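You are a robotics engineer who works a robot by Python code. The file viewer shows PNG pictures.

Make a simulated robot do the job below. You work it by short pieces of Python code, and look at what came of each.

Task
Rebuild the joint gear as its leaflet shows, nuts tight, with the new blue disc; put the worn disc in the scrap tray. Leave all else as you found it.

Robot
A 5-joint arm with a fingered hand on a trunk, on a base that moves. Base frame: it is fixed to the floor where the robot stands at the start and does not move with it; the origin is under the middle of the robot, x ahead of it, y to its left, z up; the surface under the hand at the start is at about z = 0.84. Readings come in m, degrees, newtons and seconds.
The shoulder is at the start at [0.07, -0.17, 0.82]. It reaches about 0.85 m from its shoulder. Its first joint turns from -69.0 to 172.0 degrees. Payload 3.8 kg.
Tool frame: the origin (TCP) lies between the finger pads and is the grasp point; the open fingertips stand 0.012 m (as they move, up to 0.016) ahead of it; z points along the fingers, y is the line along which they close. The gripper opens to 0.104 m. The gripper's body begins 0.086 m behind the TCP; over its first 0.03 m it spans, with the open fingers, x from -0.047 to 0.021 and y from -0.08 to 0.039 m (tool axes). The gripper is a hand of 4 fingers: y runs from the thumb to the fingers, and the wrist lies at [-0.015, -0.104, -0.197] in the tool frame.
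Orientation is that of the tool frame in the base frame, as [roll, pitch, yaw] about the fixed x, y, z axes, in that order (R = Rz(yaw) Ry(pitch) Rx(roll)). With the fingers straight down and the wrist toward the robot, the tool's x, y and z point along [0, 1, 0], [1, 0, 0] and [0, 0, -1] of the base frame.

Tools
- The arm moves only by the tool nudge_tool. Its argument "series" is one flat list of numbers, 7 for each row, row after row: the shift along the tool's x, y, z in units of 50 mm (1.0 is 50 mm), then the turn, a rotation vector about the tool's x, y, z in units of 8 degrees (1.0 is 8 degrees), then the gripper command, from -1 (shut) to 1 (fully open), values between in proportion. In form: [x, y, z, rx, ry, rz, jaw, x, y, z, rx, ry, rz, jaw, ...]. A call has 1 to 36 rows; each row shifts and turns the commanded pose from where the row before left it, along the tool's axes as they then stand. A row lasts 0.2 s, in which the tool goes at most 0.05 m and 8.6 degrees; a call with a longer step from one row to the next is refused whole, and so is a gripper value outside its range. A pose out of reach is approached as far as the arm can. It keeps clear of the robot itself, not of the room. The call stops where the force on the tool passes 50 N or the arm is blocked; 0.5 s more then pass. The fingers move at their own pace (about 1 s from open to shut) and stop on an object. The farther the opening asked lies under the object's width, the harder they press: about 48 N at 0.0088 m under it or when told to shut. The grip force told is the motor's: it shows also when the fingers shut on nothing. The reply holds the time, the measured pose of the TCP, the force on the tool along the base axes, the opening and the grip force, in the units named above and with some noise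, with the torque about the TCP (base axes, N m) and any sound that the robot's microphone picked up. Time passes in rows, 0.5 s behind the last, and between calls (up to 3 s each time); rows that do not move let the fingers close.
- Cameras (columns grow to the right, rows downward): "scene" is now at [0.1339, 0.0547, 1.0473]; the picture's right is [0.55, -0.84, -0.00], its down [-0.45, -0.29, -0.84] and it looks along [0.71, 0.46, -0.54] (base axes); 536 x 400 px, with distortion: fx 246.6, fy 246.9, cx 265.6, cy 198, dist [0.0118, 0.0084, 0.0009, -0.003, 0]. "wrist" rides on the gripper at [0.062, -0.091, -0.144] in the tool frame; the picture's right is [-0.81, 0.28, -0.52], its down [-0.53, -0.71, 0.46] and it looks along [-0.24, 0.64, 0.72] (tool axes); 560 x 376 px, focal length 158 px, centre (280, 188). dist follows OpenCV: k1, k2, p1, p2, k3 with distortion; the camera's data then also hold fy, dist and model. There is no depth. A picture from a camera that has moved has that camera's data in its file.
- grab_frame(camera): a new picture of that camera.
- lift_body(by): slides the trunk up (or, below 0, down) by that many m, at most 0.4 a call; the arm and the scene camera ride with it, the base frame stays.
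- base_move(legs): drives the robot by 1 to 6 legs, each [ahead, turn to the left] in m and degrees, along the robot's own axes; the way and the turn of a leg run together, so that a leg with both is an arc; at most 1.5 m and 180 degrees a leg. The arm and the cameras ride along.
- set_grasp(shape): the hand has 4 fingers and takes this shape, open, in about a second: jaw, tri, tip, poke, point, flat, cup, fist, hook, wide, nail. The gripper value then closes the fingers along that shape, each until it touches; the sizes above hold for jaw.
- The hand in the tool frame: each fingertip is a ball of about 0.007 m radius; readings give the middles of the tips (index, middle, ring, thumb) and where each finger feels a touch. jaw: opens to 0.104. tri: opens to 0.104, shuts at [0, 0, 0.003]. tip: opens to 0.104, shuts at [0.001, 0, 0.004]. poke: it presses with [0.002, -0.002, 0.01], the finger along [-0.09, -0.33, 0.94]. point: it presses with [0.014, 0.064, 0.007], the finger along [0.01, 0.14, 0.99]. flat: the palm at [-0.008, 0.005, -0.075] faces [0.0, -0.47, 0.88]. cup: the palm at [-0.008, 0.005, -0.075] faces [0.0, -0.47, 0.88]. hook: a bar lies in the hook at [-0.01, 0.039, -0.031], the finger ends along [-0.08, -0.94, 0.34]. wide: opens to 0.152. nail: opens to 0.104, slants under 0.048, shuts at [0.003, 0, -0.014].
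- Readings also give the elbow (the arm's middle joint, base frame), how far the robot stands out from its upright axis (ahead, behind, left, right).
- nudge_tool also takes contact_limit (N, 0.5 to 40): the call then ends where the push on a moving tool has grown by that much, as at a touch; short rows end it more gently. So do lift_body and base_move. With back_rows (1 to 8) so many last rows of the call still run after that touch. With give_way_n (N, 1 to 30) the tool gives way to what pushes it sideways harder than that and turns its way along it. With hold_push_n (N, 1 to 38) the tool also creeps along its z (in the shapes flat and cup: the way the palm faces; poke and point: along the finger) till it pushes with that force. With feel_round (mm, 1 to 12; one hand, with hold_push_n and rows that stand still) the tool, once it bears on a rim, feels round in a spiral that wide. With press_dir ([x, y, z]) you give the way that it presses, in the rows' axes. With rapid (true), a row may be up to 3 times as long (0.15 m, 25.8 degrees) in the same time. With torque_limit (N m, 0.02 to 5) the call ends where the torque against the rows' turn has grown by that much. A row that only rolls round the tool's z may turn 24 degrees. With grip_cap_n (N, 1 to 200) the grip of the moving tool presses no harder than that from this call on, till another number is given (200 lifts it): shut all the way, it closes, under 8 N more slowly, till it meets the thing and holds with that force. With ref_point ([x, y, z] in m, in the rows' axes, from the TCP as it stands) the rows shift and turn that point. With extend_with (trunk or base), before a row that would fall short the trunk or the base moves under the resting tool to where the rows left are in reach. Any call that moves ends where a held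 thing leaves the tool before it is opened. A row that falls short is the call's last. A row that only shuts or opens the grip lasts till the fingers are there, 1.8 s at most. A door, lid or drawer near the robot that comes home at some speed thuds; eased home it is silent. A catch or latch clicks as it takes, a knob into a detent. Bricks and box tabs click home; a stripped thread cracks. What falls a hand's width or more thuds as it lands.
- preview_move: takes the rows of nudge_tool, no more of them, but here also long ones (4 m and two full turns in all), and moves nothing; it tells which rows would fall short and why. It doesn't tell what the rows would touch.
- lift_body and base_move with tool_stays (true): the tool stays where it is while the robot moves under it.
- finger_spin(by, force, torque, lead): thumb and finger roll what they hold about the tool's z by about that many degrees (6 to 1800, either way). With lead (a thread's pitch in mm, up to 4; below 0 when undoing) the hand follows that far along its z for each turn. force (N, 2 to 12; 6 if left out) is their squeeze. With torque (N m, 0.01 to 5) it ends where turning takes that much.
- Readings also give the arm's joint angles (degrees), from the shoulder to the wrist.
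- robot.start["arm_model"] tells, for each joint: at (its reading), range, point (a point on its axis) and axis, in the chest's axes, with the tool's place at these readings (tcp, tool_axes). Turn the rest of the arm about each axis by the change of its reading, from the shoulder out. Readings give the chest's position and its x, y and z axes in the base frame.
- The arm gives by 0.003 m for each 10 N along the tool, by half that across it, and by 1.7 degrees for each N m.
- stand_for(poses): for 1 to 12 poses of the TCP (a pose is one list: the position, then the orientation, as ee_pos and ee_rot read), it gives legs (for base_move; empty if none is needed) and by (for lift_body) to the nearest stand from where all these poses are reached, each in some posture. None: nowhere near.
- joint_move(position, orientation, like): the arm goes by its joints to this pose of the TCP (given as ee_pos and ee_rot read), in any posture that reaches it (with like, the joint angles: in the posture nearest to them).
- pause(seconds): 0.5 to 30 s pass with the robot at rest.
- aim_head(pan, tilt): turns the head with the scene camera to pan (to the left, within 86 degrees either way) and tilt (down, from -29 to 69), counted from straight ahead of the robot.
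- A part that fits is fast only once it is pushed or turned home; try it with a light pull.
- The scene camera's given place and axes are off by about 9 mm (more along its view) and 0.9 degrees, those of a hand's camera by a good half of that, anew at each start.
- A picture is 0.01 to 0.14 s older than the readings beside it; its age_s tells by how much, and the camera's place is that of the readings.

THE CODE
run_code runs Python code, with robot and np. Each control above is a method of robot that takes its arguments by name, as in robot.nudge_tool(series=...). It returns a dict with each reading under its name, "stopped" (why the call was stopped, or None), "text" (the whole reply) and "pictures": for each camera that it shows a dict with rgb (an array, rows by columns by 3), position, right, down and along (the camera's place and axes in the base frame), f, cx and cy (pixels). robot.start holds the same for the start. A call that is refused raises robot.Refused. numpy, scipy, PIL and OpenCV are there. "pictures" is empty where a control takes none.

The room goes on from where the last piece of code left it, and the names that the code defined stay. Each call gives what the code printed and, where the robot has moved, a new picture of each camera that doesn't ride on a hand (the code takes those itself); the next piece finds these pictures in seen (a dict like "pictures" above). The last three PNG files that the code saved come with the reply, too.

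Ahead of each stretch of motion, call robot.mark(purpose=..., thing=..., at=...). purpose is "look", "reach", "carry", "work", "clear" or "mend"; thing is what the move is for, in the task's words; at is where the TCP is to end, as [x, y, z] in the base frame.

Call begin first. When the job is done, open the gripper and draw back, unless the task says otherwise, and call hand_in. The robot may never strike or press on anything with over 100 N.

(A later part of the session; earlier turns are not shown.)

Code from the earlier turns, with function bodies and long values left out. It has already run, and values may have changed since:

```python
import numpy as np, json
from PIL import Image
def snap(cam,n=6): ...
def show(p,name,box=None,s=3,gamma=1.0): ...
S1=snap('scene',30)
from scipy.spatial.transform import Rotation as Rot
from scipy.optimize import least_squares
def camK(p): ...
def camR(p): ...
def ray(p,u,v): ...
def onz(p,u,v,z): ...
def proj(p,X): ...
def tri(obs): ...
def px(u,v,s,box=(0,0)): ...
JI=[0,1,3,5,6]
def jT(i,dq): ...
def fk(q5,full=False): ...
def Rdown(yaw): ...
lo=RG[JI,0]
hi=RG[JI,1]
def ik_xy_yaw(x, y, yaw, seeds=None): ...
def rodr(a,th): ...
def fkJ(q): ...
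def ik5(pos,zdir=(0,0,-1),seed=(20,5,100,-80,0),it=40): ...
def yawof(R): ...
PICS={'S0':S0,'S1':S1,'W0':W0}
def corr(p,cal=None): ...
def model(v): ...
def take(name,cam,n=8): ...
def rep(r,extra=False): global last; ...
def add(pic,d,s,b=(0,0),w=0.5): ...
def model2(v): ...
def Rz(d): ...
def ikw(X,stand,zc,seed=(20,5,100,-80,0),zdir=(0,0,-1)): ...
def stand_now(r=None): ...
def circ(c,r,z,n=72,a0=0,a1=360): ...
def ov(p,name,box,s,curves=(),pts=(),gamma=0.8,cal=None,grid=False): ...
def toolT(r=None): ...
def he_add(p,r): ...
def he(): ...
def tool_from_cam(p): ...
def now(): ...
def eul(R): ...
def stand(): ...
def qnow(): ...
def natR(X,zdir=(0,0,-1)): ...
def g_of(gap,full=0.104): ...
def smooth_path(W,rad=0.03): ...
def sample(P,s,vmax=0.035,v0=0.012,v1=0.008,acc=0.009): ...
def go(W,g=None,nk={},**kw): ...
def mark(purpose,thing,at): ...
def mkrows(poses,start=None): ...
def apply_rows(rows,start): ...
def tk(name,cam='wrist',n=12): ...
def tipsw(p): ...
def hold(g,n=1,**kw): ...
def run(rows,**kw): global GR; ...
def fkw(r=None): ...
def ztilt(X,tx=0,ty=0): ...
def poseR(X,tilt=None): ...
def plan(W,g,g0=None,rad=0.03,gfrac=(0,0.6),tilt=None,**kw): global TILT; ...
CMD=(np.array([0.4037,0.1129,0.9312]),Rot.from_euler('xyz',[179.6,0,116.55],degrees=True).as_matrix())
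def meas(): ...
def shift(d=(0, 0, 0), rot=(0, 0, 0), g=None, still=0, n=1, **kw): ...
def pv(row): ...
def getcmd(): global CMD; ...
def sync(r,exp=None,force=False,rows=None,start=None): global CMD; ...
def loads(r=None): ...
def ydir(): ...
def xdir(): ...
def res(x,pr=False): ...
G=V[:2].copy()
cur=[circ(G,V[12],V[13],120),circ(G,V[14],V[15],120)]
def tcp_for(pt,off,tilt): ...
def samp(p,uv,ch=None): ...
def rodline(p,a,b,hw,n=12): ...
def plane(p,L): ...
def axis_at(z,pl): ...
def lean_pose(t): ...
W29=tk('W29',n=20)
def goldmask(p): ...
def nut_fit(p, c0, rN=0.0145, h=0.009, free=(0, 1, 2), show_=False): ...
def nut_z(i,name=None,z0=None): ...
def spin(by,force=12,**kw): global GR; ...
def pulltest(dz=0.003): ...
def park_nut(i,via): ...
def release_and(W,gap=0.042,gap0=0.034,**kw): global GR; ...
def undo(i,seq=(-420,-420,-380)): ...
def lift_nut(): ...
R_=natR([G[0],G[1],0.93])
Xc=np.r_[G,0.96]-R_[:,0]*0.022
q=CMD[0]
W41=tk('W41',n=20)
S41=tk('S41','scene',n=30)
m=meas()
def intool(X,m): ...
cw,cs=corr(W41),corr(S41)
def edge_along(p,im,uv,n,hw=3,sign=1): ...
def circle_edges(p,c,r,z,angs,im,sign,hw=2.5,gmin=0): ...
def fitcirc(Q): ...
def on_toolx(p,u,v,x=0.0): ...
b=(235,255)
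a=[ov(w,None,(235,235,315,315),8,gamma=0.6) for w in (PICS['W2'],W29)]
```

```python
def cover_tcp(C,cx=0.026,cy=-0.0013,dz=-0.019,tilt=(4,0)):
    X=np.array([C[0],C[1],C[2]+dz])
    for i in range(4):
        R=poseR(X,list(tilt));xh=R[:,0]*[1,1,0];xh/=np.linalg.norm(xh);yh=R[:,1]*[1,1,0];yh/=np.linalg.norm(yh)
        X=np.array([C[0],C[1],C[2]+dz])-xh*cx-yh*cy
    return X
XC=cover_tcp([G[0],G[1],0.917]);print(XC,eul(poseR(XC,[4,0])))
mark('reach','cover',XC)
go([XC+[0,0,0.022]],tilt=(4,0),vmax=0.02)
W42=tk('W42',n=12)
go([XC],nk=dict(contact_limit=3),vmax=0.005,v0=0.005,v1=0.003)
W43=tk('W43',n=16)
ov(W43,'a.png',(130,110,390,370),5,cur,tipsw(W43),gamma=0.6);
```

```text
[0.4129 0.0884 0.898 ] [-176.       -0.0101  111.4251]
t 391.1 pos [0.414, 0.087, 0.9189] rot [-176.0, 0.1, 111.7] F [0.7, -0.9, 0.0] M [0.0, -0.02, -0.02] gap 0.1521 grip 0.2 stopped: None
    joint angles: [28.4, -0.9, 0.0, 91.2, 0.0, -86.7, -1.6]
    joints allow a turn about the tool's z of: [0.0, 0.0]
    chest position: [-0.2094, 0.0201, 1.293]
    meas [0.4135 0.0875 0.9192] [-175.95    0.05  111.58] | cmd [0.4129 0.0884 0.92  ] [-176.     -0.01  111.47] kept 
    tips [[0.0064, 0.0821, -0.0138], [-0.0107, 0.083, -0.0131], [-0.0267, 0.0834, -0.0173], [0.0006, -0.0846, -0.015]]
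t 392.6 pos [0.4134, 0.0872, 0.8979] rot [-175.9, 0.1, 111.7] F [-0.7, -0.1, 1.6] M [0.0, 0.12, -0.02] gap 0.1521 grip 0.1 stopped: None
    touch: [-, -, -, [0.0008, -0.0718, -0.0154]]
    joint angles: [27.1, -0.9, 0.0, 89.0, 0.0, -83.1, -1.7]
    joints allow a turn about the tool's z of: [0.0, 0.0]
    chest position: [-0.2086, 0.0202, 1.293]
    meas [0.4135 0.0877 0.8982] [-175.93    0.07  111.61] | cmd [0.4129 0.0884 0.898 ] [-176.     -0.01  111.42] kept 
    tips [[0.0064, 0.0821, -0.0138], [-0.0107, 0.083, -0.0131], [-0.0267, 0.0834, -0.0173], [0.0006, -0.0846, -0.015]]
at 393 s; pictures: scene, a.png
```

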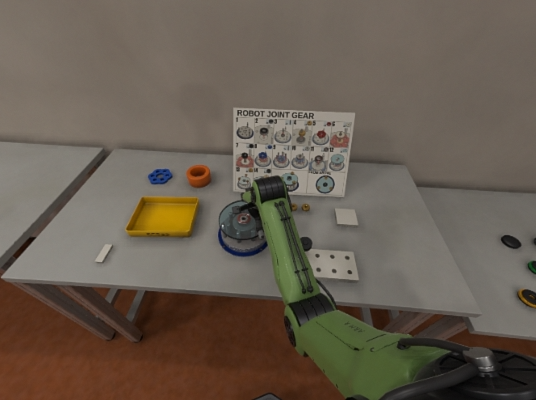

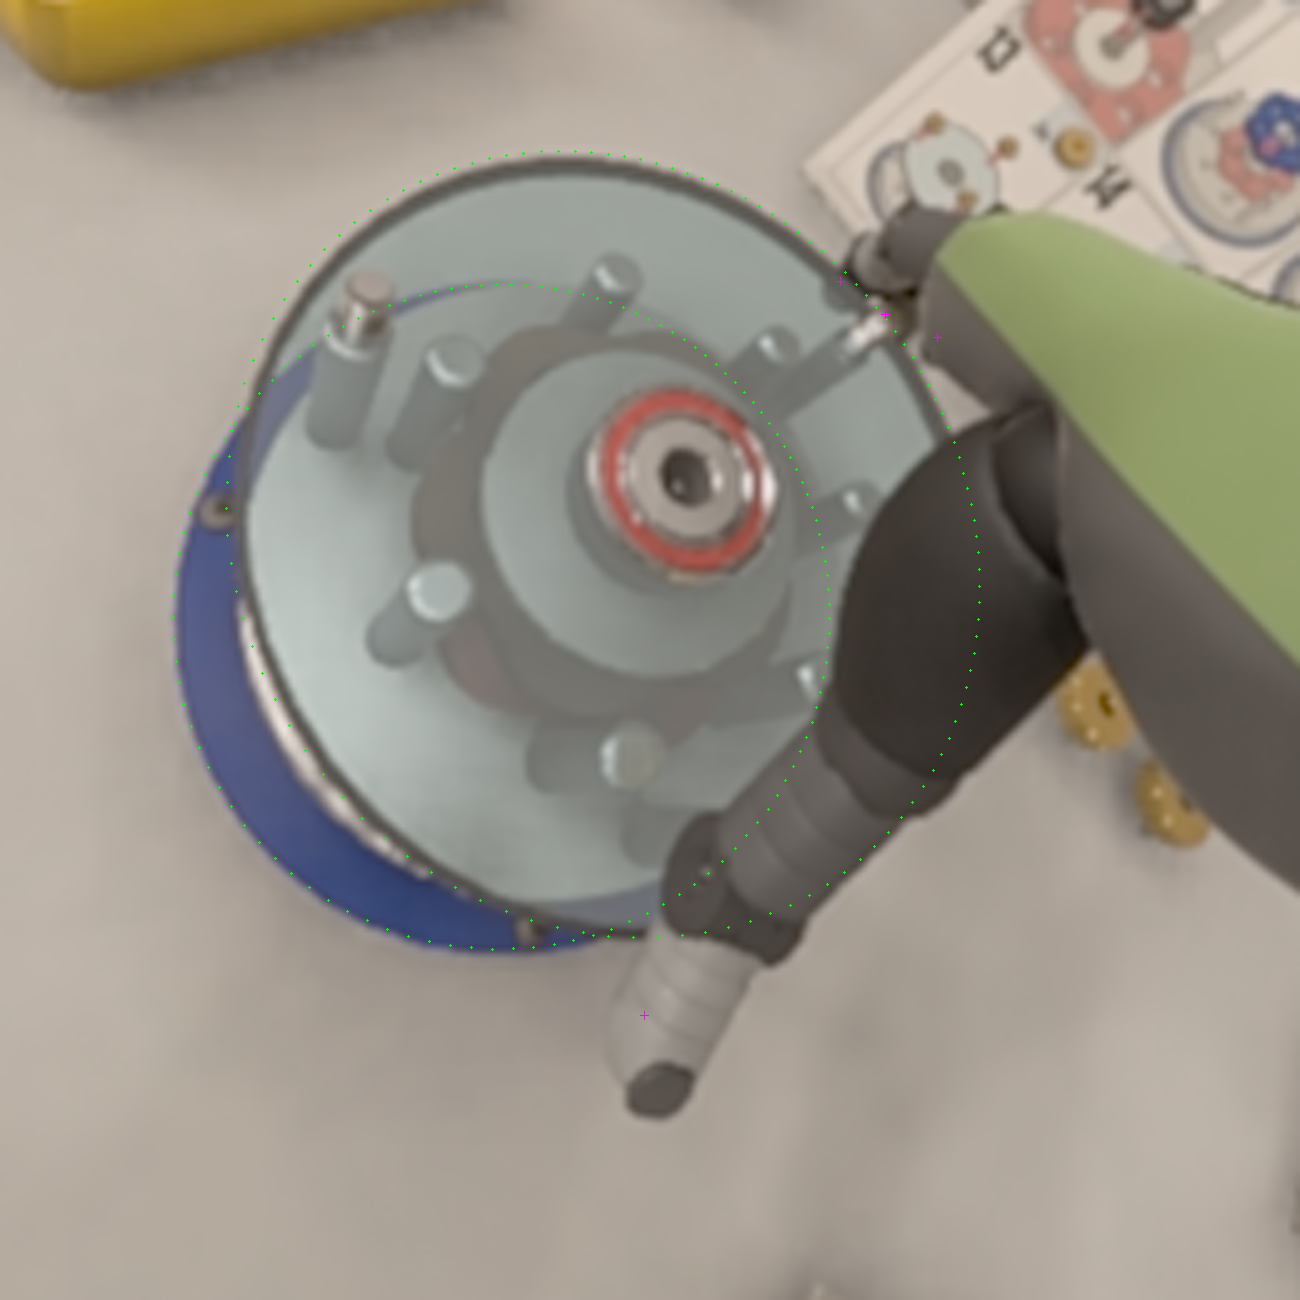

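```python
hold(-1,4,grip_cap_n=12);loads()
W44=tk('W44',n=16)
ov(W44,'a.png',(130,110,390,370),5,cur,tipsw(W44),gamma=0.6);
```

```text
t 393.9 pos [0.4137, 0.0873, 0.8978] rot [-175.9, 0.1, 111.7] F [0.2, 0.6, 2.4] M [0.0, 0.09, 0.0] gap 0.1433 grip 5.0 stopped: None
    mean force: [0.58, -0.15, 2.24]
    touch: [-, [-0.0074, 0.0649, -0.023], -, [0.0012, -0.0719, -0.015]]
    joint angles: [27.1, -0.9, 0.0, 88.9, 0.0, -83.2, -1.7]
    joints allow a turn about the tool's z of: [0.0, 0.0]
    chest position: [-0.2084, 0.0203, 1.293]
    meas [0.4135 0.0878 0.8979] [-175.85    0.06  111.6 ] | cmd [0.4129 0.0884 0.898 ] [-176.     -0.01  111.42] kept 
    tips [[0.0064, 0.0821, -0.0138], [-0.0112, 0.0672, 0.0003], [-0.027, 0.0651, -0.0027], [0.0006, -0.0846, -0.015]]
    tool F [-0.35  0.33 -2.27] tool M [ 0.084  0.033 -0.002]
at 394 s; pictures: scene, a.png
```

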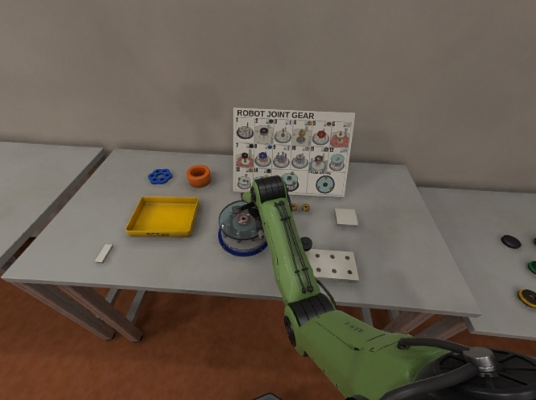

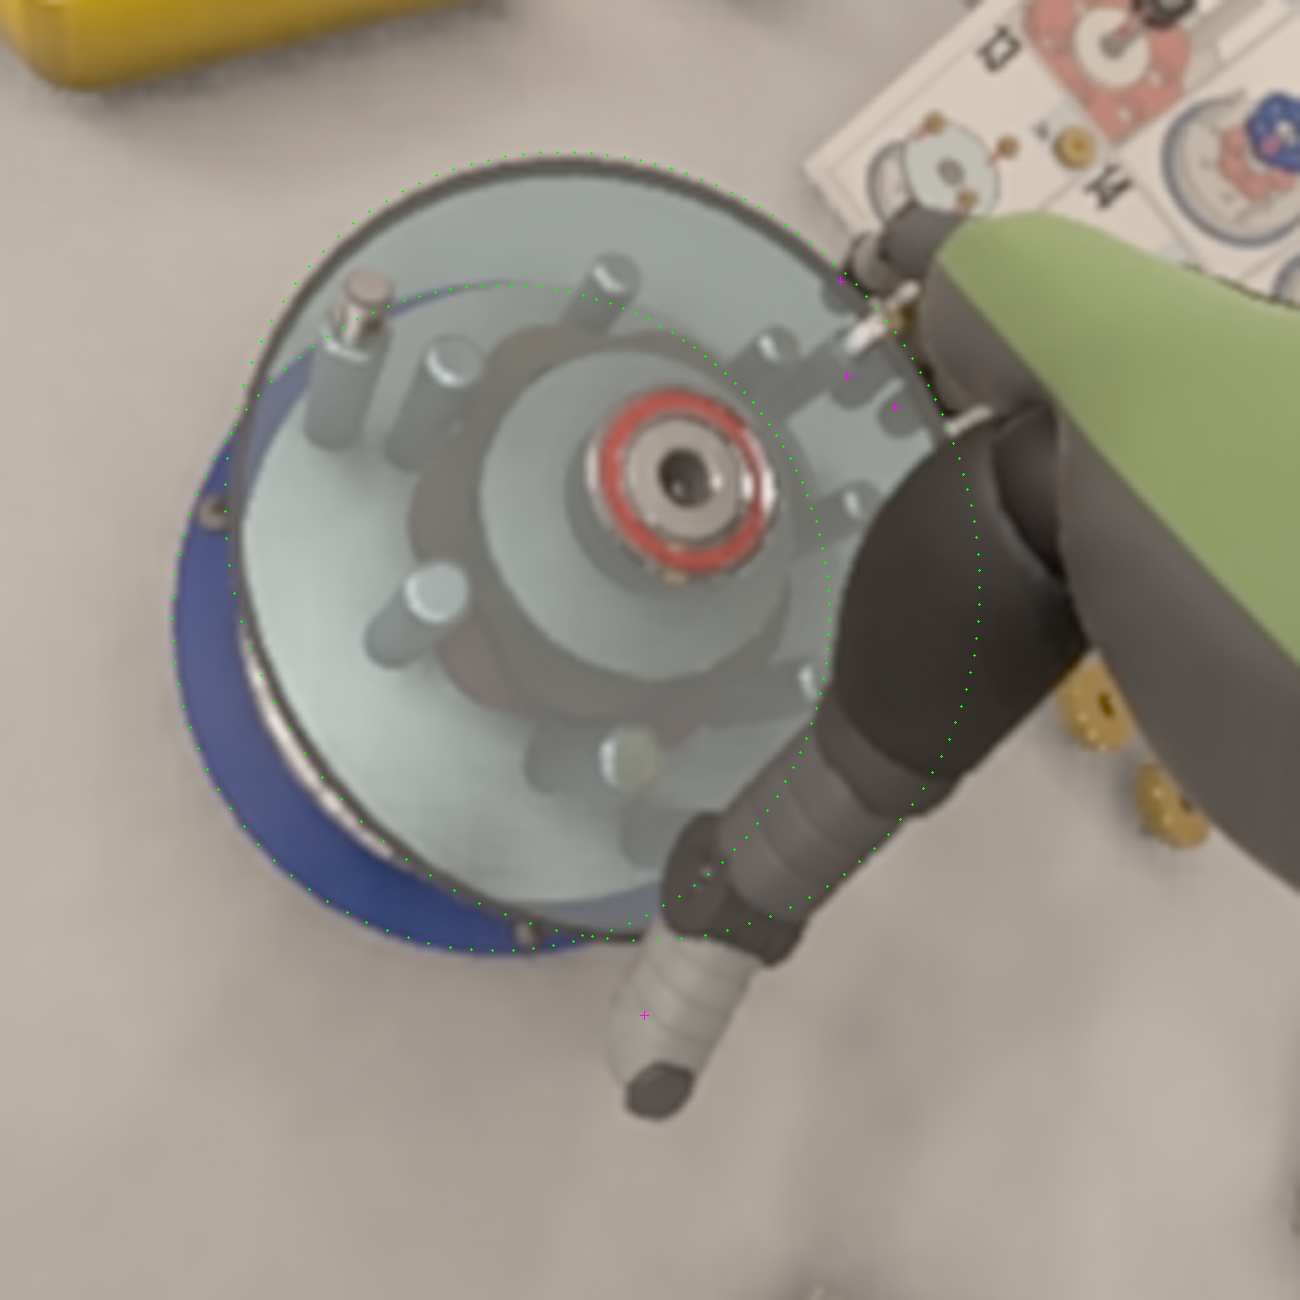

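```python
hold(-1,6);loads()
mark('work','cover',XC+[0,0,0.03])
shift((0,0,0.005),n=2,still=6);loads()
W45=tk('W45',n=16)
ov(W45,'a.png',(130,110,390,370),5,cur,tipsw(W45),gamma=0.6);
```

```text
t 395.2 pos [0.4131, 0.087, 0.8981] rot [-175.7, 0.1, 111.4] F [-0.9, -0.1, 3.3] M [-0.06, 0.19, -0.03] gap 0.1425 grip 5.2 stopped: None
    mean force: [-0.04, -0.47, 2.93]
    touch: [[0.0097, 0.0722, -0.0254], [-0.0069, 0.0673, -0.0244], -, [0.0011, -0.0714, -0.0139]]
    joint angles: [27.2, -0.9, 0.0, 88.9, 0.0, -83.4, -1.6]
    joints allow a turn about the tool's z of: [0.0, 0.0]
    chest position: [-0.2089, 0.0201, 1.293]
    meas [0.413  0.0873 0.8982] [-175.74    0.07  111.47] | cmd [0.4129 0.0884 0.898 ] [-176.     -0.01  111.42] kept 
    tips [[0.0062, 0.0814, -0.0127], [-0.0112, 0.0673, -0.0008], [-0.0274, 0.0687, -0.0049], [0.0005, -0.082, -0.0138]]
    tool F [-0.42 -0.41 -2.91] tool M [0.199 0.016 0.029]
t 397.1 pos [0.4133, 0.088, 0.9024] rot [-175.7, 0.1, 111.4] F [2.6, 0.3, 1.3] M [-0.04, 0.2, -0.02] gap 0.1387 grip 7.0 stopped: None
    mean force: [2.07, -0.06, 0.75]
    touch: [[0.0084, 0.0714, -0.0224], [-0.0073, 0.0651, -0.0203], -, [0.0018, -0.0731, -0.0096]]
    joint angles: [27.5, -0.9, 0.0, 89.3, 0.0, -84.1, -1.6]
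    joints allow a turn about the tool's z of: [0.0, 0.0]
    chest position: [-0.2087, 0.0194, 1.2935]
    meas [0.4136 0.0877 0.9024] [-175.7     0.07  111.45] | cmd [0.4129 0.0884 0.903 ] [-176.     -0.01  111.42] kept 
    tips [[0.0066, 0.0786, -0.0118], [-0.0105, 0.0649, 0.0], [-0.0271, 0.0667, -0.0041], [-0.0002, -0.0792, -0.0113]]
    tool F [-0.81  1.85 -0.88] tool M [0.201 0.037 0.017]
at 397 s; pictures: scene, a.png
```

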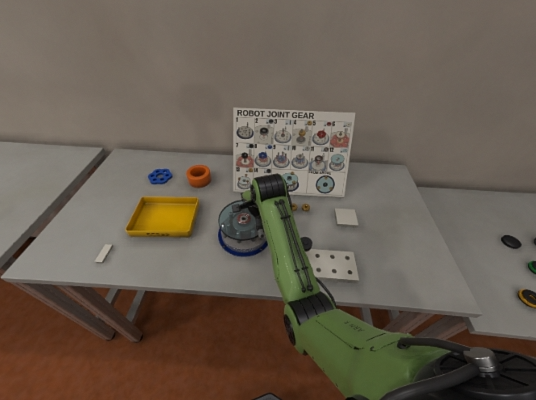

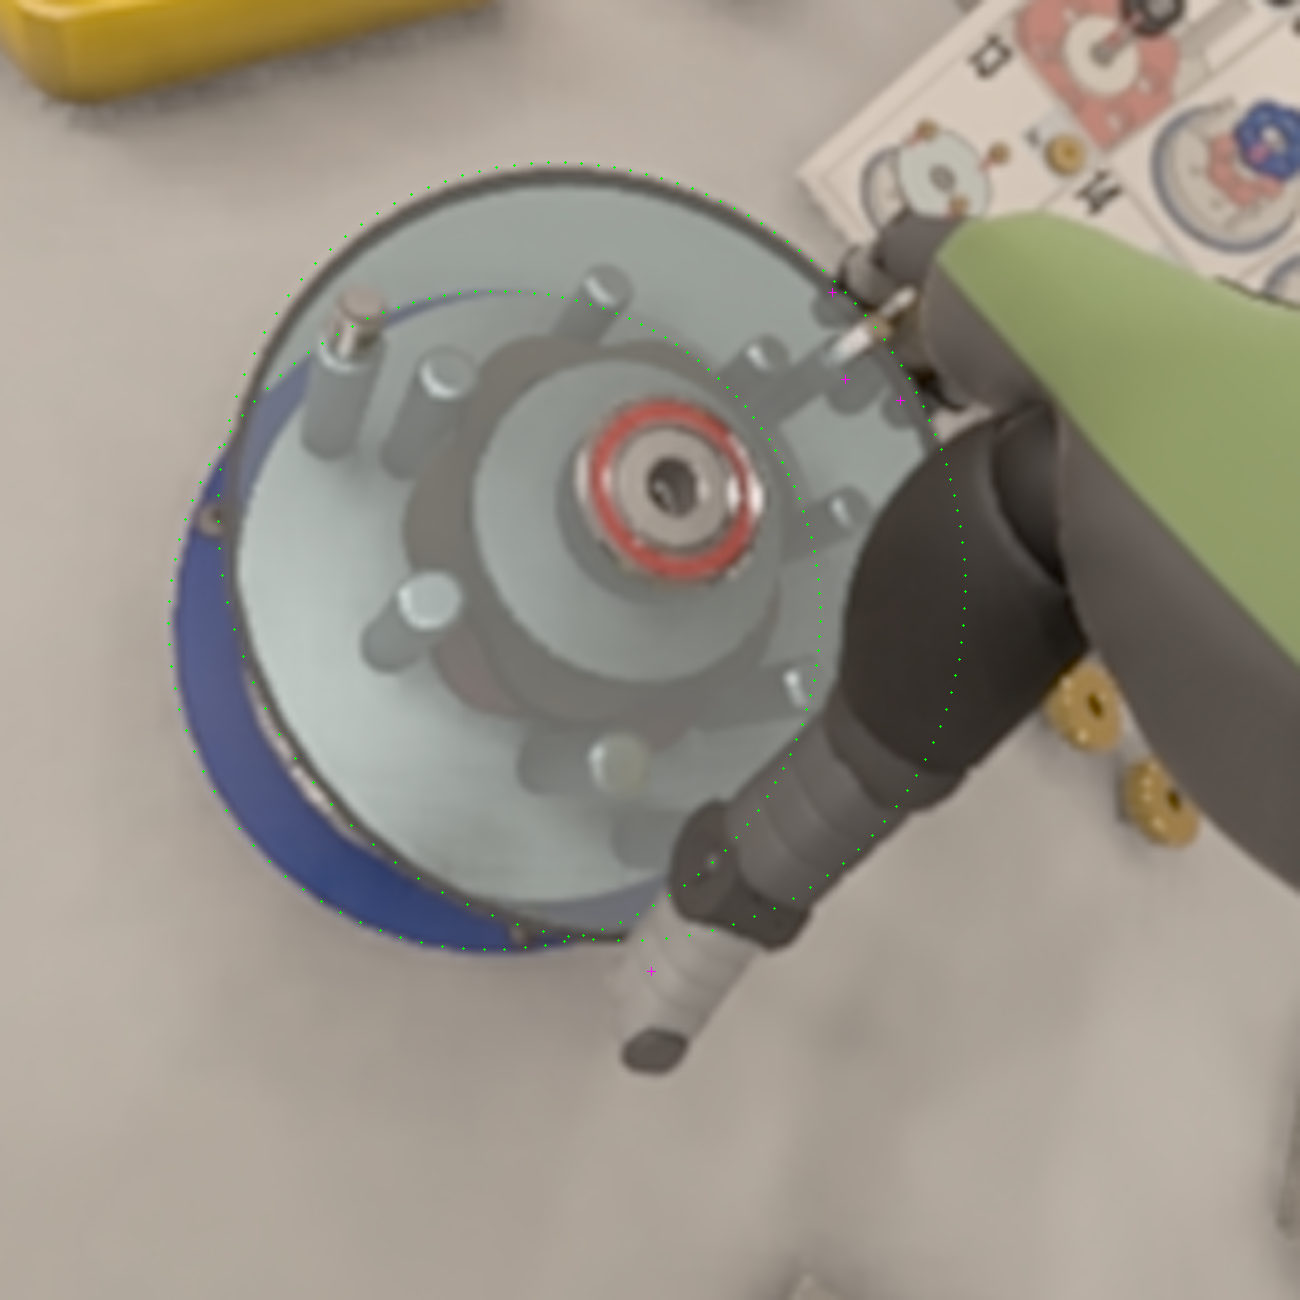

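```python
shift((0,0,0.004),n=2,still=5,grip_cap_n=6);loads()
W46=tk('W46',n=16)
ov(W46,'a.png',(130,110,390,370),5,cur,tipsw(W46),gamma=0.6);
```

```text
t 398.6 pos [0.4143, 0.088, 0.905] rot [-175.6, 0.0, 111.5] F [4.4, 0.1, -1.1] M [-0.03, 0.19, -0.03] gap 0.138 grip 6.2 stopped: None
    mean force: [4.29, 0.49, -0.74]
    touch: [[0.008, 0.0698, -0.0215], [-0.0071, 0.0632, -0.0178], -, [0.0008, -0.0734, -0.0071]]
    joint angles: [27.7, -0.9, 0.0, 89.7, 0.0, -84.7, -1.6]
    joints allow a turn about the tool's z of: [0.0, 0.0]
    chest position: [-0.2073, 0.0208, 1.2932]
    meas [0.4144 0.0883 0.9053] [-175.67    0.04  111.49] | cmd [0.4129 0.0884 0.907 ] [-176.     -0.01  111.42] kept 
    tips [[0.006, 0.0766, -0.0113], [-0.0111, 0.0637, 0.0009], [-0.0271, 0.0667, -0.0041], [-0.0013, -0.0775, -0.0105]]
    tool F [-1.11  4.21  0.45] tool M [0.188 0.043 0.027]
at 399 s; pictures: scene, a.png
```

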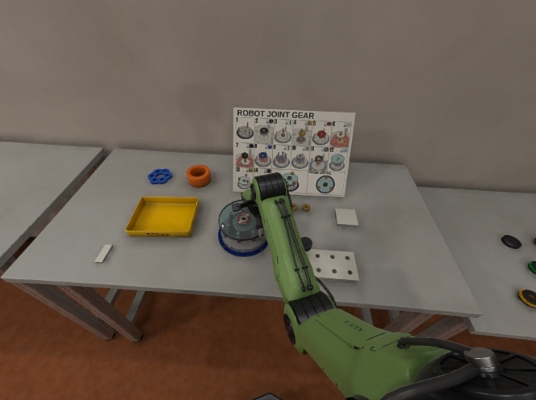

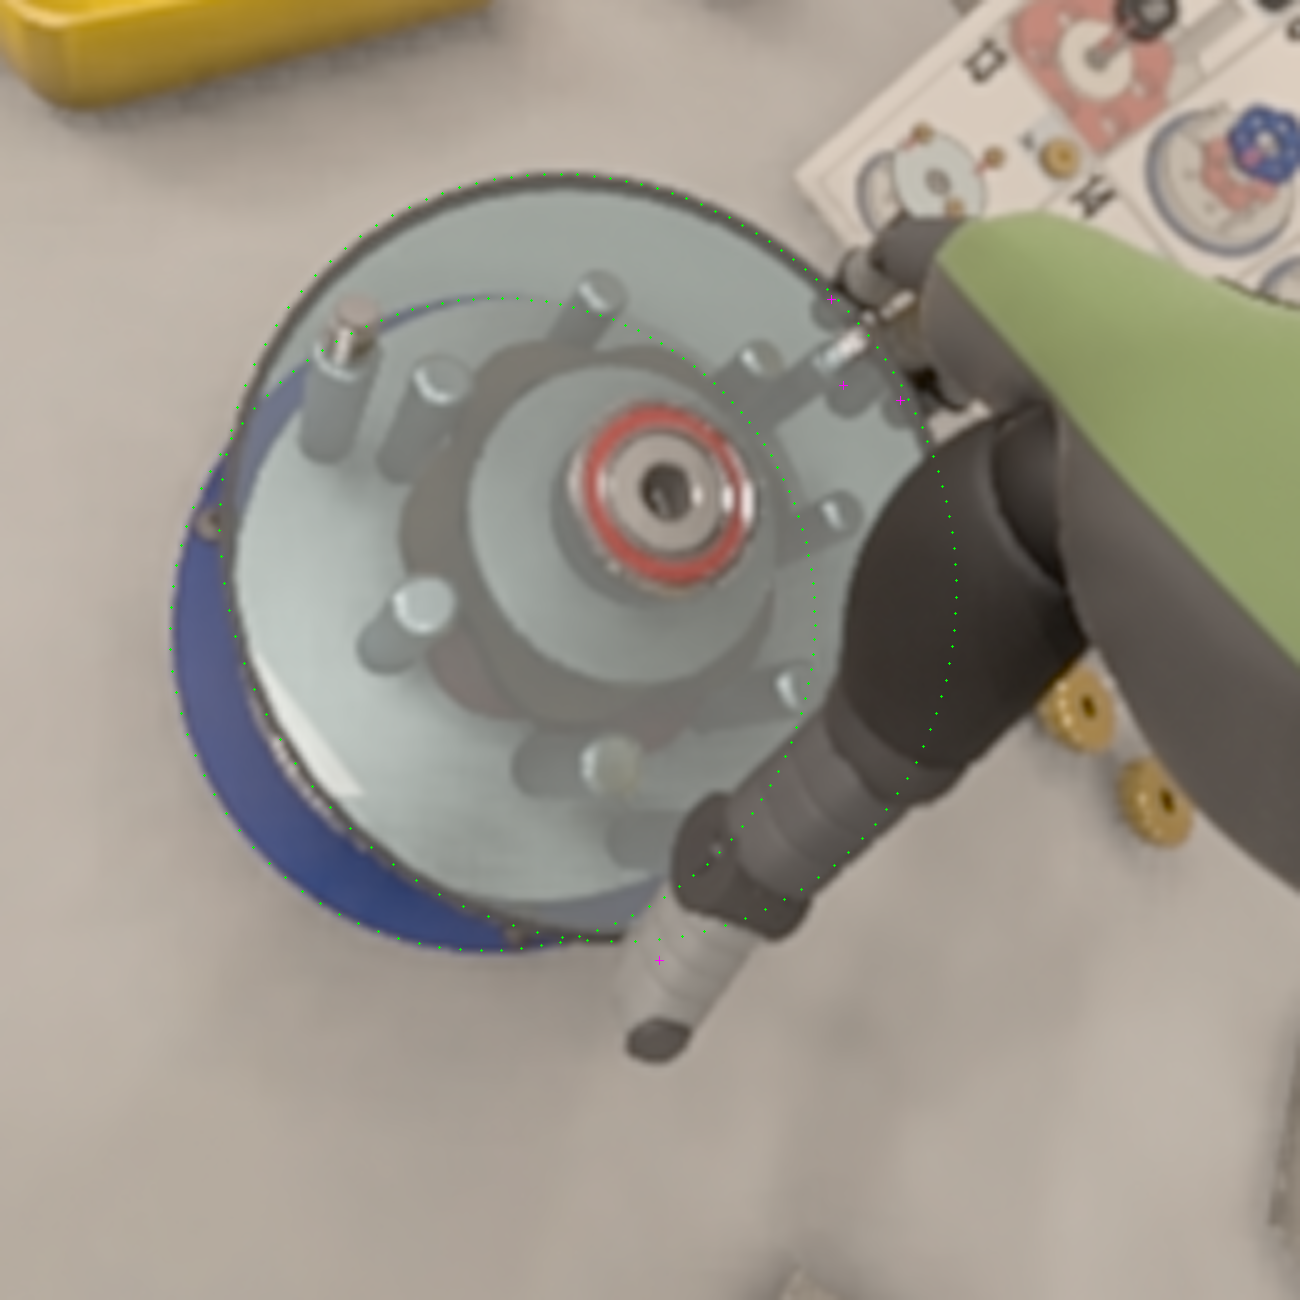

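```python
pw=tk('W60','wrist',12);ps=tk('S60','scene',12)
show(pw,'a.png',None,2.5,0.8);show(ps,'b.png',None,2.5,0.8)
print(list(PICS.keys()))
print(robot.start['arm_model'])
```

```text
['S0', 'S1', 'W0', 'S2', 'W2', 'S3', 'W3', 'S4', 'W4', 'W5', 'W6', 'W7', 'S7', 'W8', 'W9', 'W10', 'W11', 'W12', 'S12', 'W13', 'S13', 'W14', 'W15', 'W16', 'W17', 'S17', 'W18', 'S18', 'W19', 'W20', 'S20', 'W21', 'S21', 'W22', 'S22', 'W23', 'S23', 'W24', 'S24', 'W25', 'S25', 'W26', 'S26', 'W27', 'W28', 'W29', 'S29', 'W30', 'W31', 'W32', 'W33', 'tmp', 'W34', 'W35', 'W36', 'S36', 'W37', 'W38', 'W39', 'W40', 'W41', 'S41', 'W42', 'W43', 'W44', 'W45', 'W46', 'W60', 'S60']
{'at': [126.97, -10.41, 0.0, 20.62, 0.0, -110.59, 10.41], 'range': [[-66.0, 170.0], [-23.0, 147.0], [0.0, 0.0], [2.0, 144.0], [0.0, 0.0], [-115.0, 115.0], [-172.0, 172.0]], 'point': [[0.07, -0.1004, 0.0001], [0.07, -0.1695, 0.0001], [0.15, -0.1511, 0.0603], [0.3189, -0.1081, 0.2246], [0.3913, -0.0909, 0.2844], [0.4922, -0.0583, 0.4453], [0.5253, -0.0583, 0.4014]], 'axis': [[0.0, -1.0, 0.0001], [0.6015, -0.0001, -0.7989], [0.0, 0.0, 0.0], [0.1444, -0.9835, 0.1088], [0.0, 0.0, 0.0], [0.1444, -0.9835, 0.1088], [0.6018, 0.0, -0.7986]], 'slides': [False, False, False, False, False, False, False], 'tcp': [0.5967, -0.0433, 0.2481], 'tool_axes': [[-0.0001, 1.0, 0.0], [1.0, 0.0001, 0.0], [0.0, 0.0, -1.0]]}
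at 399 s; pictures: a.png, b.png
```

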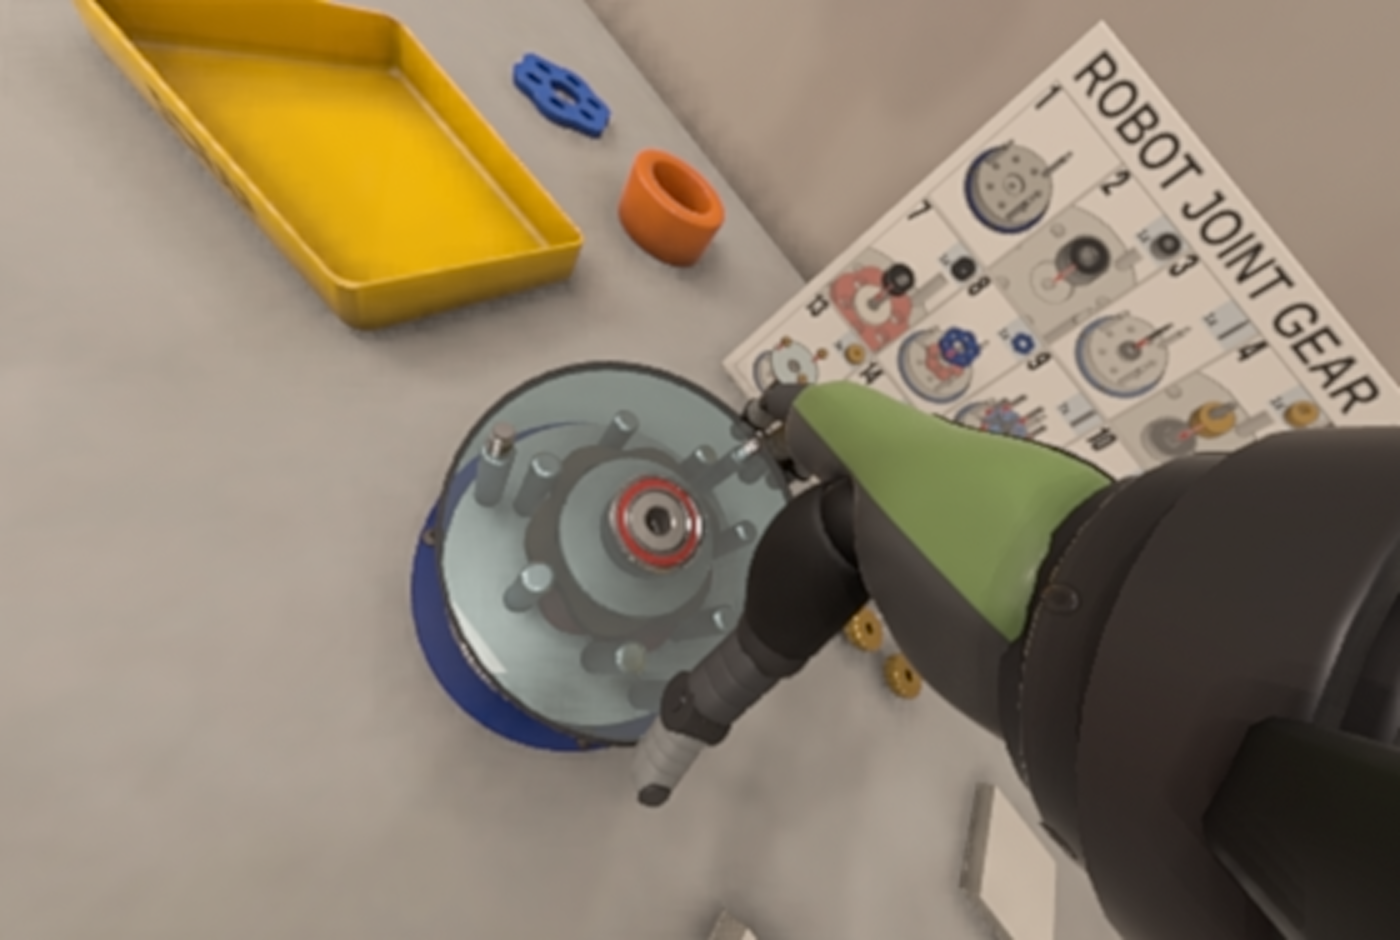

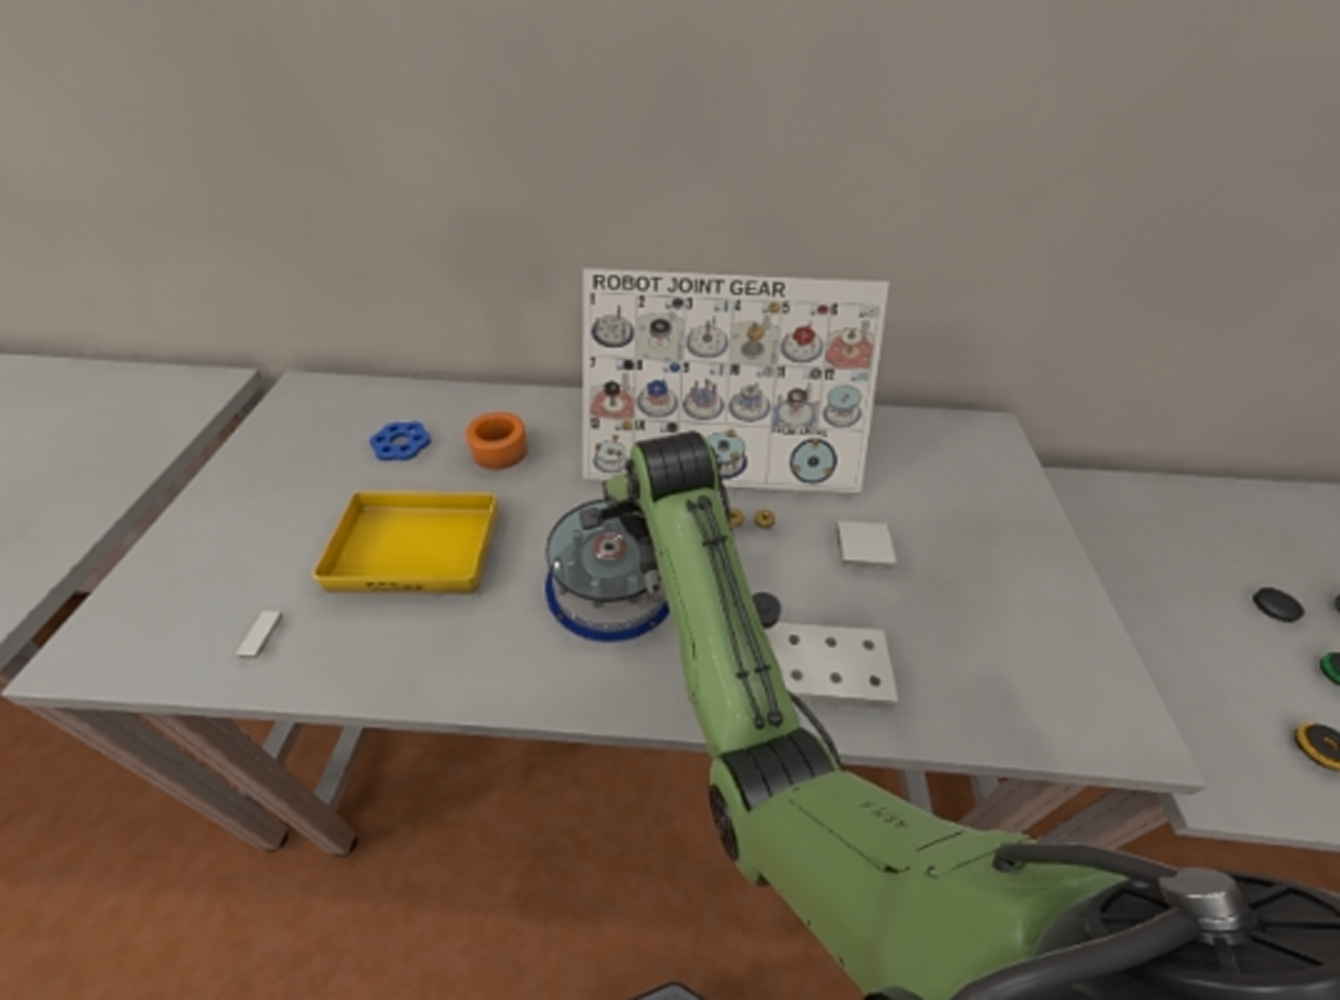

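```python
print(stand())
```

```text
((-0.2073, 0.0208, np.float64(19.735913510896406)), 1.2932)
at 399 s; pictures: none, as the robot has not moved
```

```python
print(lo,hi,JI)
from scipy.optimize import least_squares
def fkS(q,st,zc):
    p,R,Jv,Jw,Pj=fkJ(q);Rh=Rz(st[2]);o=np.array([st[0],st[1],zc])
    return o+Rh@p,Rh@R,(Rh@Pj.T).T+o
def ik_side(C,st,zc,rr=0.064,pitch=0,seed=(0,5,100,0,170),xo=0.0,lim=True):
    # cover centre C lies on tool z at rr ahead; tool y down, pitched up by pitch
    def res(q):
        p,R,_=fkS(q,st,zc)
        Rc=R@Rot.from_rotvec([-pitch,0,0],degrees=True).as_matrix()
        c=p+Rc[:,2]*rr+Rc[:,0]*xo
        return np.r_[c-np.array(C),0.3*Rc[0,1],0.3*Rc[1,1],0.05*(Rc[2,1]+1)]
    l=np.array(lo,float);h=np.array(hi,float)
    if not lim: l[4]=-200;h[4]=200
    s=least_squares(res,np.clip(seed,l+.01,h-.01),bounds=(l,h),xtol=1e-12,ftol=1e-12)
    p,R,Pj=fkS(s.x,st,zc)
    return np.linalg.norm(s.fun),s.x,p,R,Pj
st,zc=stand()
for h in (19.74,25,30,35):
  for C in ([0.4022,0.1121,0.9145],[0.245,0.04,0.8435],[0.255,-0.33,0.8435]):
    for sg in (1,-1):
        e,q,p,R,Pj=ik_side(C,(st[0],st[1],h),zc,seed=(0,5,100,0,sg*170),lim=False)
        if sg==1: print(h,C,'err %.4f'%e,np.round(q,1),'az %.1f'%np.degrees(np.arctan2(R[1,2],R[0,2])),'elbow',np.round(Pj[2],3),'wrist',np.round(Pj[3],3))
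```

```text
[ -66.  -23.    2. -115. -172.] [170. 147. 144. 115. 172.] [0, 1, 3, 5, 6]
19.74 [0.4022, 0.1121, 0.9145] err 0.0000 [ -5.8  -8.9 114.7 -56.3 168.9] az 25.5 elbow [-0.106 -0.067  0.957] wrist [0.16  0.013 1.019]
19.74 [0.245, 0.04, 0.8435] err 0.0000 [-37.  -13.1 120.6 -30.6 166.9] az 19.7 elbow [-0.275 -0.102  1.012] wrist [-0.006 -0.034  0.948]
19.74 [0.255, -0.33, 0.8435] err 0.0999 [-52.3  61.7  65.2  51.4 200. ] az 61.3 elbow [-0.086 -0.433  1.172] wrist [ 0.047 -0.522  0.936]
25 [0.4022, 0.1121, 0.9145] err 0.0000 [ -8.   -1.4 117.3 -56.3 178.2] az 25.9 elbow [-0.092 -0.103  0.953] wrist [0.161 0.012 1.019]
25 [0.245, 0.04, 0.8435] err 0.0000 [-39.1  -3.1 122.2 -30.1 177. ] az 24.8 elbow [-0.253 -0.167  1.012] wrist [ 0.002 -0.056  0.948]
25 [0.255, -0.33, 0.8435] err 0.0917 [-57.4  66.   58.5  61.  200. ] az 71.5 elbow [-0.032 -0.427  1.194] wrist [ 0.091 -0.544  0.965]
30 [0.4022, 0.1121, 0.9145] err 0.0000 [-10.8   6.4 119.6 -56.  187.8] az 26.4 elbow [-0.073 -0.141  0.956] wrist [0.162 0.009 1.019]
30 [0.245, 0.04, 0.8435] err 0.0000 [-42.2   7.9 122.8 -27.5 187.4] az 30.9 elbow [-0.215 -0.234  1.024] wrist [ 0.013 -0.081  0.948]
30 [0.255, -0.33, 0.8435] err 0.0843 [-59.1  64.5  52.1  67.2 200. ] az 75.3 elbow [-0.004 -0.411  1.193] wrist [ 0.113 -0.549  0.973]
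35 [0.4022, 0.1121, 0.9145] err 0.0000 [-14.6  15.1 121.6 -54.9 198.5] az 27.5 elbow [-0.046 -0.182  0.969] wrist [0.164 0.005 1.019]
35 [0.245, 0.04, 0.8435] err 0.0000 [-46.9  22.3 121.7 -21.1 199. ] az 40.0 elbow [-0.15  -0.304  1.057] wrist [ 0.035 -0.116  0.948]
35 [0.255, -0.33, 0.8435] err 0.0782 [-59.4  61.1  45.5  72.6 200. ] az 76.9 elbow [ 0.014 -0.394  1.184] wrist [ 0.125 -0.551  0.974]
at 399 s; pictures: none, as the robot has not moved
```

```python
st,zc=stand()
e,qg,pg,Rg,_=ik_side([0.4022,0.1121,0.9145],st,zc,pitch=2)
e2,qp,pp,Rp,_=ik_side([0.245,0.04,0.8435],st,zc,pitch=2)
e3,qu,pu,Ru,_=ik_side([0.4022-0.04,0.1121-0.02,1.02],st,zc,pitch=0)
e4,qb,pb,Rb,_=ik_side([0.245,0.04,0.945],st,zc,pitch=2)
print(e,qg,pg,eul(Rg));print(e2,qp,pp,eul(Rp));print(e3,qu,pu,eul(Ru));print(e4,qb)
X1=CMD[0]+[0,0,0.12];ok,q1,R1=ikw(X1,st,zc,seed=qnow())
poses=[(X1,R1,1.0)]
for t in np.linspace(0,1,9)[1:]:
    p,R,_=fkS(q1+(qu-q1)*t,st,zc);poses.append((p,R,1.0));print(np.round(p,3))
poses+=[(pg,Rg,1.),(pb,Rb,1.),(pp,Rp,1.)]
r=robot.preview_move(series=mkrows(poses));print(r['text'])
print(robot.stand_for(poses=[[*map(float,p),*map(float,eul(R))] for p,R in ((pg,Rg),(pp,Rp))])['text'])
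```

```text
2.5164453717175635e-10 [ -6.7179  -9.1542 114.0474 -52.7567 168.883 ] [0.3442 0.085  0.9145] [-88.      -0.     -64.9181]
8.411829189458142e-08 [-37.3851 -13.5504 119.2268 -26.7768 166.8679] [0.1845 0.0191 0.8435] [-88.      -0.     -70.9733]
2.513384981878012e-10 [ -5.0516 -10.4517 137.4984 -80.0891 166.9272] [0.3051 0.0633 1.02  ] [-90.      -0.     -63.2437]
0.003931313790423805 [-39.0505 -23.     139.6782 -45.5634 157.9961]
[0.396 0.106 1.015]
[0.382 0.119 1.009]
[0.37  0.126 1.008]
[0.359 0.127 1.01 ]
[0.349 0.119 1.013]
[0.337 0.106 1.017]
[0.322 0.086 1.019]
[0.305 0.063 1.02 ]
would fall short: row 9, 10, 11, 12 (row 9: the arm would meet the robot's body; short by 0.005 m and 4.0 degrees; no clear posture reaches the last pose from here; with extend_with the robot looks for a place from which the rows are in reach)
fingertips at the last pose, as now bent (base frame): [[0.179, 0.011, 0.766], [0.184, 0.031, 0.779], [0.174, 0.044, 0.776], [0.171, 0.016, 0.921]]
legs: None
by: None
at 399 s; pictures: scene
```

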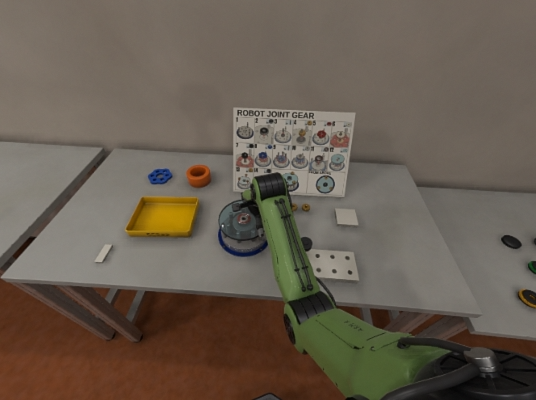

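```python
st,zc=stand()
def toNow(p,R,st2,zc2):
    st,zc=stand();D=Rz(st[2]-st2[2]);return np.array([st[0],st[1],zc])+D@(p-np.array([st2[0],st2[1],zc2])),D@R
def az(R): return np.degrees(np.arctan2(R[1,2],R[0,2]))
for s2,z2 in (((st[0],st[1],31),zc),((st[0],st[1],33),zc),((st[0],st[1],35),zc),((st[0]-0.06,st[1]-0.03,33),zc),((st[0]-0.06,st[1]-0.03,31),zc)):
    print('stand',np.round(s2,3),z2)
    X1=np.array([0.4,0.1,1.02]);ok,q1,R1=ikw(X1,s2,z2,seed=qnow())
    ok,qt,Rt=ikw([0.4022,0.1121,0.89],s2,z2,seed=qnow());print('  top yaw',ok,np.round(eul(Rt),1),np.round(qt,1))
    Q=[]
    for C in ([0.4022-0.04,0.1121-0.02,0.96],[0.4022,0.1121,0.9145],[0.4022,0.1121,0.945],[0.24,0.04,0.945],[0.24,0.04,0.8435]):
        e,q,p,R,Pj=ik_side(C,s2,z2,pitch=2,seed=(0,10,100,-40,-165));Q.append((q,p,R));print('  ',C,'err %.4f'%e,np.round(q,1),'az %.1f'%az(R))
    poses=[(*toNow(X1,R1,s2,z2),1.0)]
    for t in np.linspace(0,1,9)[1:]:
        p,R,_=fkS(q1+(Q[0][0]-q1)*t,s2,z2);poses.append((*toNow(p,R,s2,z2),1.0))
    poses+=[(*toNow(p,R,s2,z2),1.) for q,p,R in Q[1:]]
    r=robot.preview_move(series=mkrows(poses));print('  ',r['text'].split('\n')[0])
```

```text
stand [-0.207  0.021 31.   ] 1.2932
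  top yaw True [180.    0.  105.8] [ 17.6   9.6  99.9 -81.6  15.3]
   [0.3622, 0.0921, 0.96] err 0.0000 [ -18.3   10.5  133.4  -60.4 -167.8] az 27.3
   [0.4022, 0.1121, 0.9145] err 0.0000 [ -12.4    8.3  119.3  -52.2 -170. ] az 27.0
   [0.4022, 0.1121, 0.945] err 0.0000 [ -11.     8.7  124.5  -58.8 -169.5] az 26.6
   [0.24, 0.04, 0.945] err 0.0042 [ -49.4   33.8  140.8  -34.5 -153.5] az 41.9
   [0.24, 0.04, 0.8435] err 0.0000 [ -44.    10.2  121.6  -22.4 -171. ] az 33.0
   would fall short: row 12, 13 (row 12: the arm can't take that pose from this posture; short by 0.151 m and 15.0 degrees; another posture of the arm reaches the last pose; with extend_with the robot looks for a place from which the rows are in reach)
stand [-0.207  0.021 33.   ] 1.2932
  top yaw True [180.    0.  103.8] [ 16.4  12.1 101.1 -82.4  19.5]
   [0.3622, 0.0921, 0.96] err 0.0000 [ -20.2   15.3  134.   -59.5 -162.4] az 28.1
   [0.4022, 0.1121, 0.9145] err 0.0000 [ -13.9   12.   120.1  -51.7 -165.8] az 27.6
   [0.4022, 0.1121, 0.945] err 0.0000 [ -12.5   12.5  125.3  -58.4 -165. ] az 27.0
   [0.24, 0.04, 0.945] err 0.0179 [ -49.4   34.9  140.6  -35.1 -151.8] az 43.5
   [0.24, 0.04, 0.8435] err 0.0000 [ -45.8   16.   121.2  -20.  -166.4] az 36.7
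   would fall short: row 12, 13 (row 12: the arm can't take that pose from this posture; short by 0.144 m and 15.0 degrees; another posture of the arm reaches the last pose; with extend_with the robot looks for a place from which the rows are in reach)
stand [-0.207  0.021 35.   ] 1.2932
  top yaw True [180.   -0.  101.7] [ 15.1  14.6 102.3 -83.3  23.9]
   [0.3622, 0.0921, 0.96] err 0.0000 [ -22.4   20.7  134.6  -58.2 -156.5] az 29.2
   [0.4022, 0.1121, 0.9145] err 0.0000 [ -15.7   15.8  120.8  -51.  -161.3] az 28.4
   [0.4022, 0.1121, 0.945] err 0.0000 [ -14.3   16.6  126.1  -57.8 -160.2] az 27.6
   [0.24, 0.04, 0.945] err 0.0315 [ -49.3   35.9  140.5  -36.1 -150.1] az 44.8
   [0.24, 0.04, 0.8435] err 0.0000 [ -47.8   22.6  120.2  -16.6 -161.6] az 41.3
   would fall short: row 12 (row 12: the arm can't take that pose from this posture; short by 0.128 m and 15.0 degrees; another posture of the arm reaches the last pose; with extend_with the robot looks for a place from which the rows are in reach)
stand [-0.267 -0.009 33.   ] 1.2932
  top yaw True [-180.    -0.   104.9] [ 27.3  10.9  84.  -75.9  16.2]
   [0.3622, 0.0921, 0.96] err 0.0000 [  -7.6   11.9  124.1  -62.3 -165.6] az 26.2
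   [0.4022, 0.1121, 0.9145] err 0.0000 [  -2.2   10.   109.3  -52.7 -167.8] az 26.3
   [0.4022, 0.1121, 0.945] err 0.0000 [  -0.8   10.4  114.1  -59.  -167.3] az 25.8
   [0.24, 0.04, 0.945] err 0.0000 [ -34.9   20.   138.4  -48.5 -160. ] az 33.0
   [0.24, 0.04, 0.8435] err 0.0000 [ -33.8   12.2  118.   -29.2 -167.7] az 32.7
   every row is in reach
stand [-0.267 -0.009 31.   ] 1.2932
  top yaw True [180.   -0.  106.8] [ 28.5   8.5  82.5 -74.9  12.5]
   [0.3622, 0.0921, 0.96] err 0.0000 [  -6.1    8.3  123.2  -62.5 -169.9] az 26.1
   [0.4022, 0.1121, 0.9145] err 0.0000 [  -0.9    7.   108.3  -52.7 -171.4] az 26.2
   [0.4022, 0.1121, 0.945] err 0.0000 [   0.5    7.3  113.1  -58.9 -171.1] az 25.8
   [0.24, 0.04, 0.945] err 0.0000 [ -32.4   12.2  138.3  -50.9 -167.4] az 30.3
   [0.24, 0.04, 0.8435] err 0.0000 [ -32.2    8.   117.8  -30.6 -171.8] az 30.5
   every row is in reach
at 399 s; pictures: scene
```

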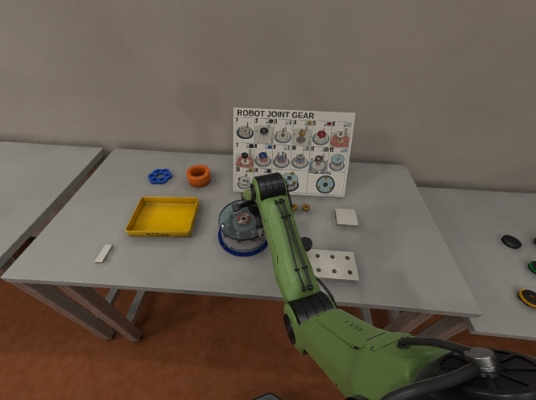

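```python
C0=[0.243,0.038]
edge=lambda x:np.c_[np.full(60,x),np.linspace(-0.3,0.4,60),np.full(60,0.8408)]
ov(PICS['S60'],'a.png',(170,190,400,330),6,[edge(0.21),circ(C0,0.077,0.8408),circ(G,0.087,0.8408)])
ov(PICS['S41'],'b.png',(170,190,400,330),6,[edge(0.21),circ(C0,0.077,0.8408),circ(G,0.087,0.8408)])
for n in ('S0','S1','S2','S3'): print(n,np.round(PICS[n]['position'],3))
ov(PICS['S1'],'c.png',(0,100,536,400),2.6,[edge(0.21),circ(C0,0.077,0.8408),circ(G,0.087,0.8408)])
```

```text
S0 [0.134 0.055 1.047]
S1 [ 0.154 -0.006  1.066]
S2 [0.122 0.015 1.403]
S3 [-0.072  0.039  1.424]
at 399 s; pictures: a.png, b.png, c.png
```

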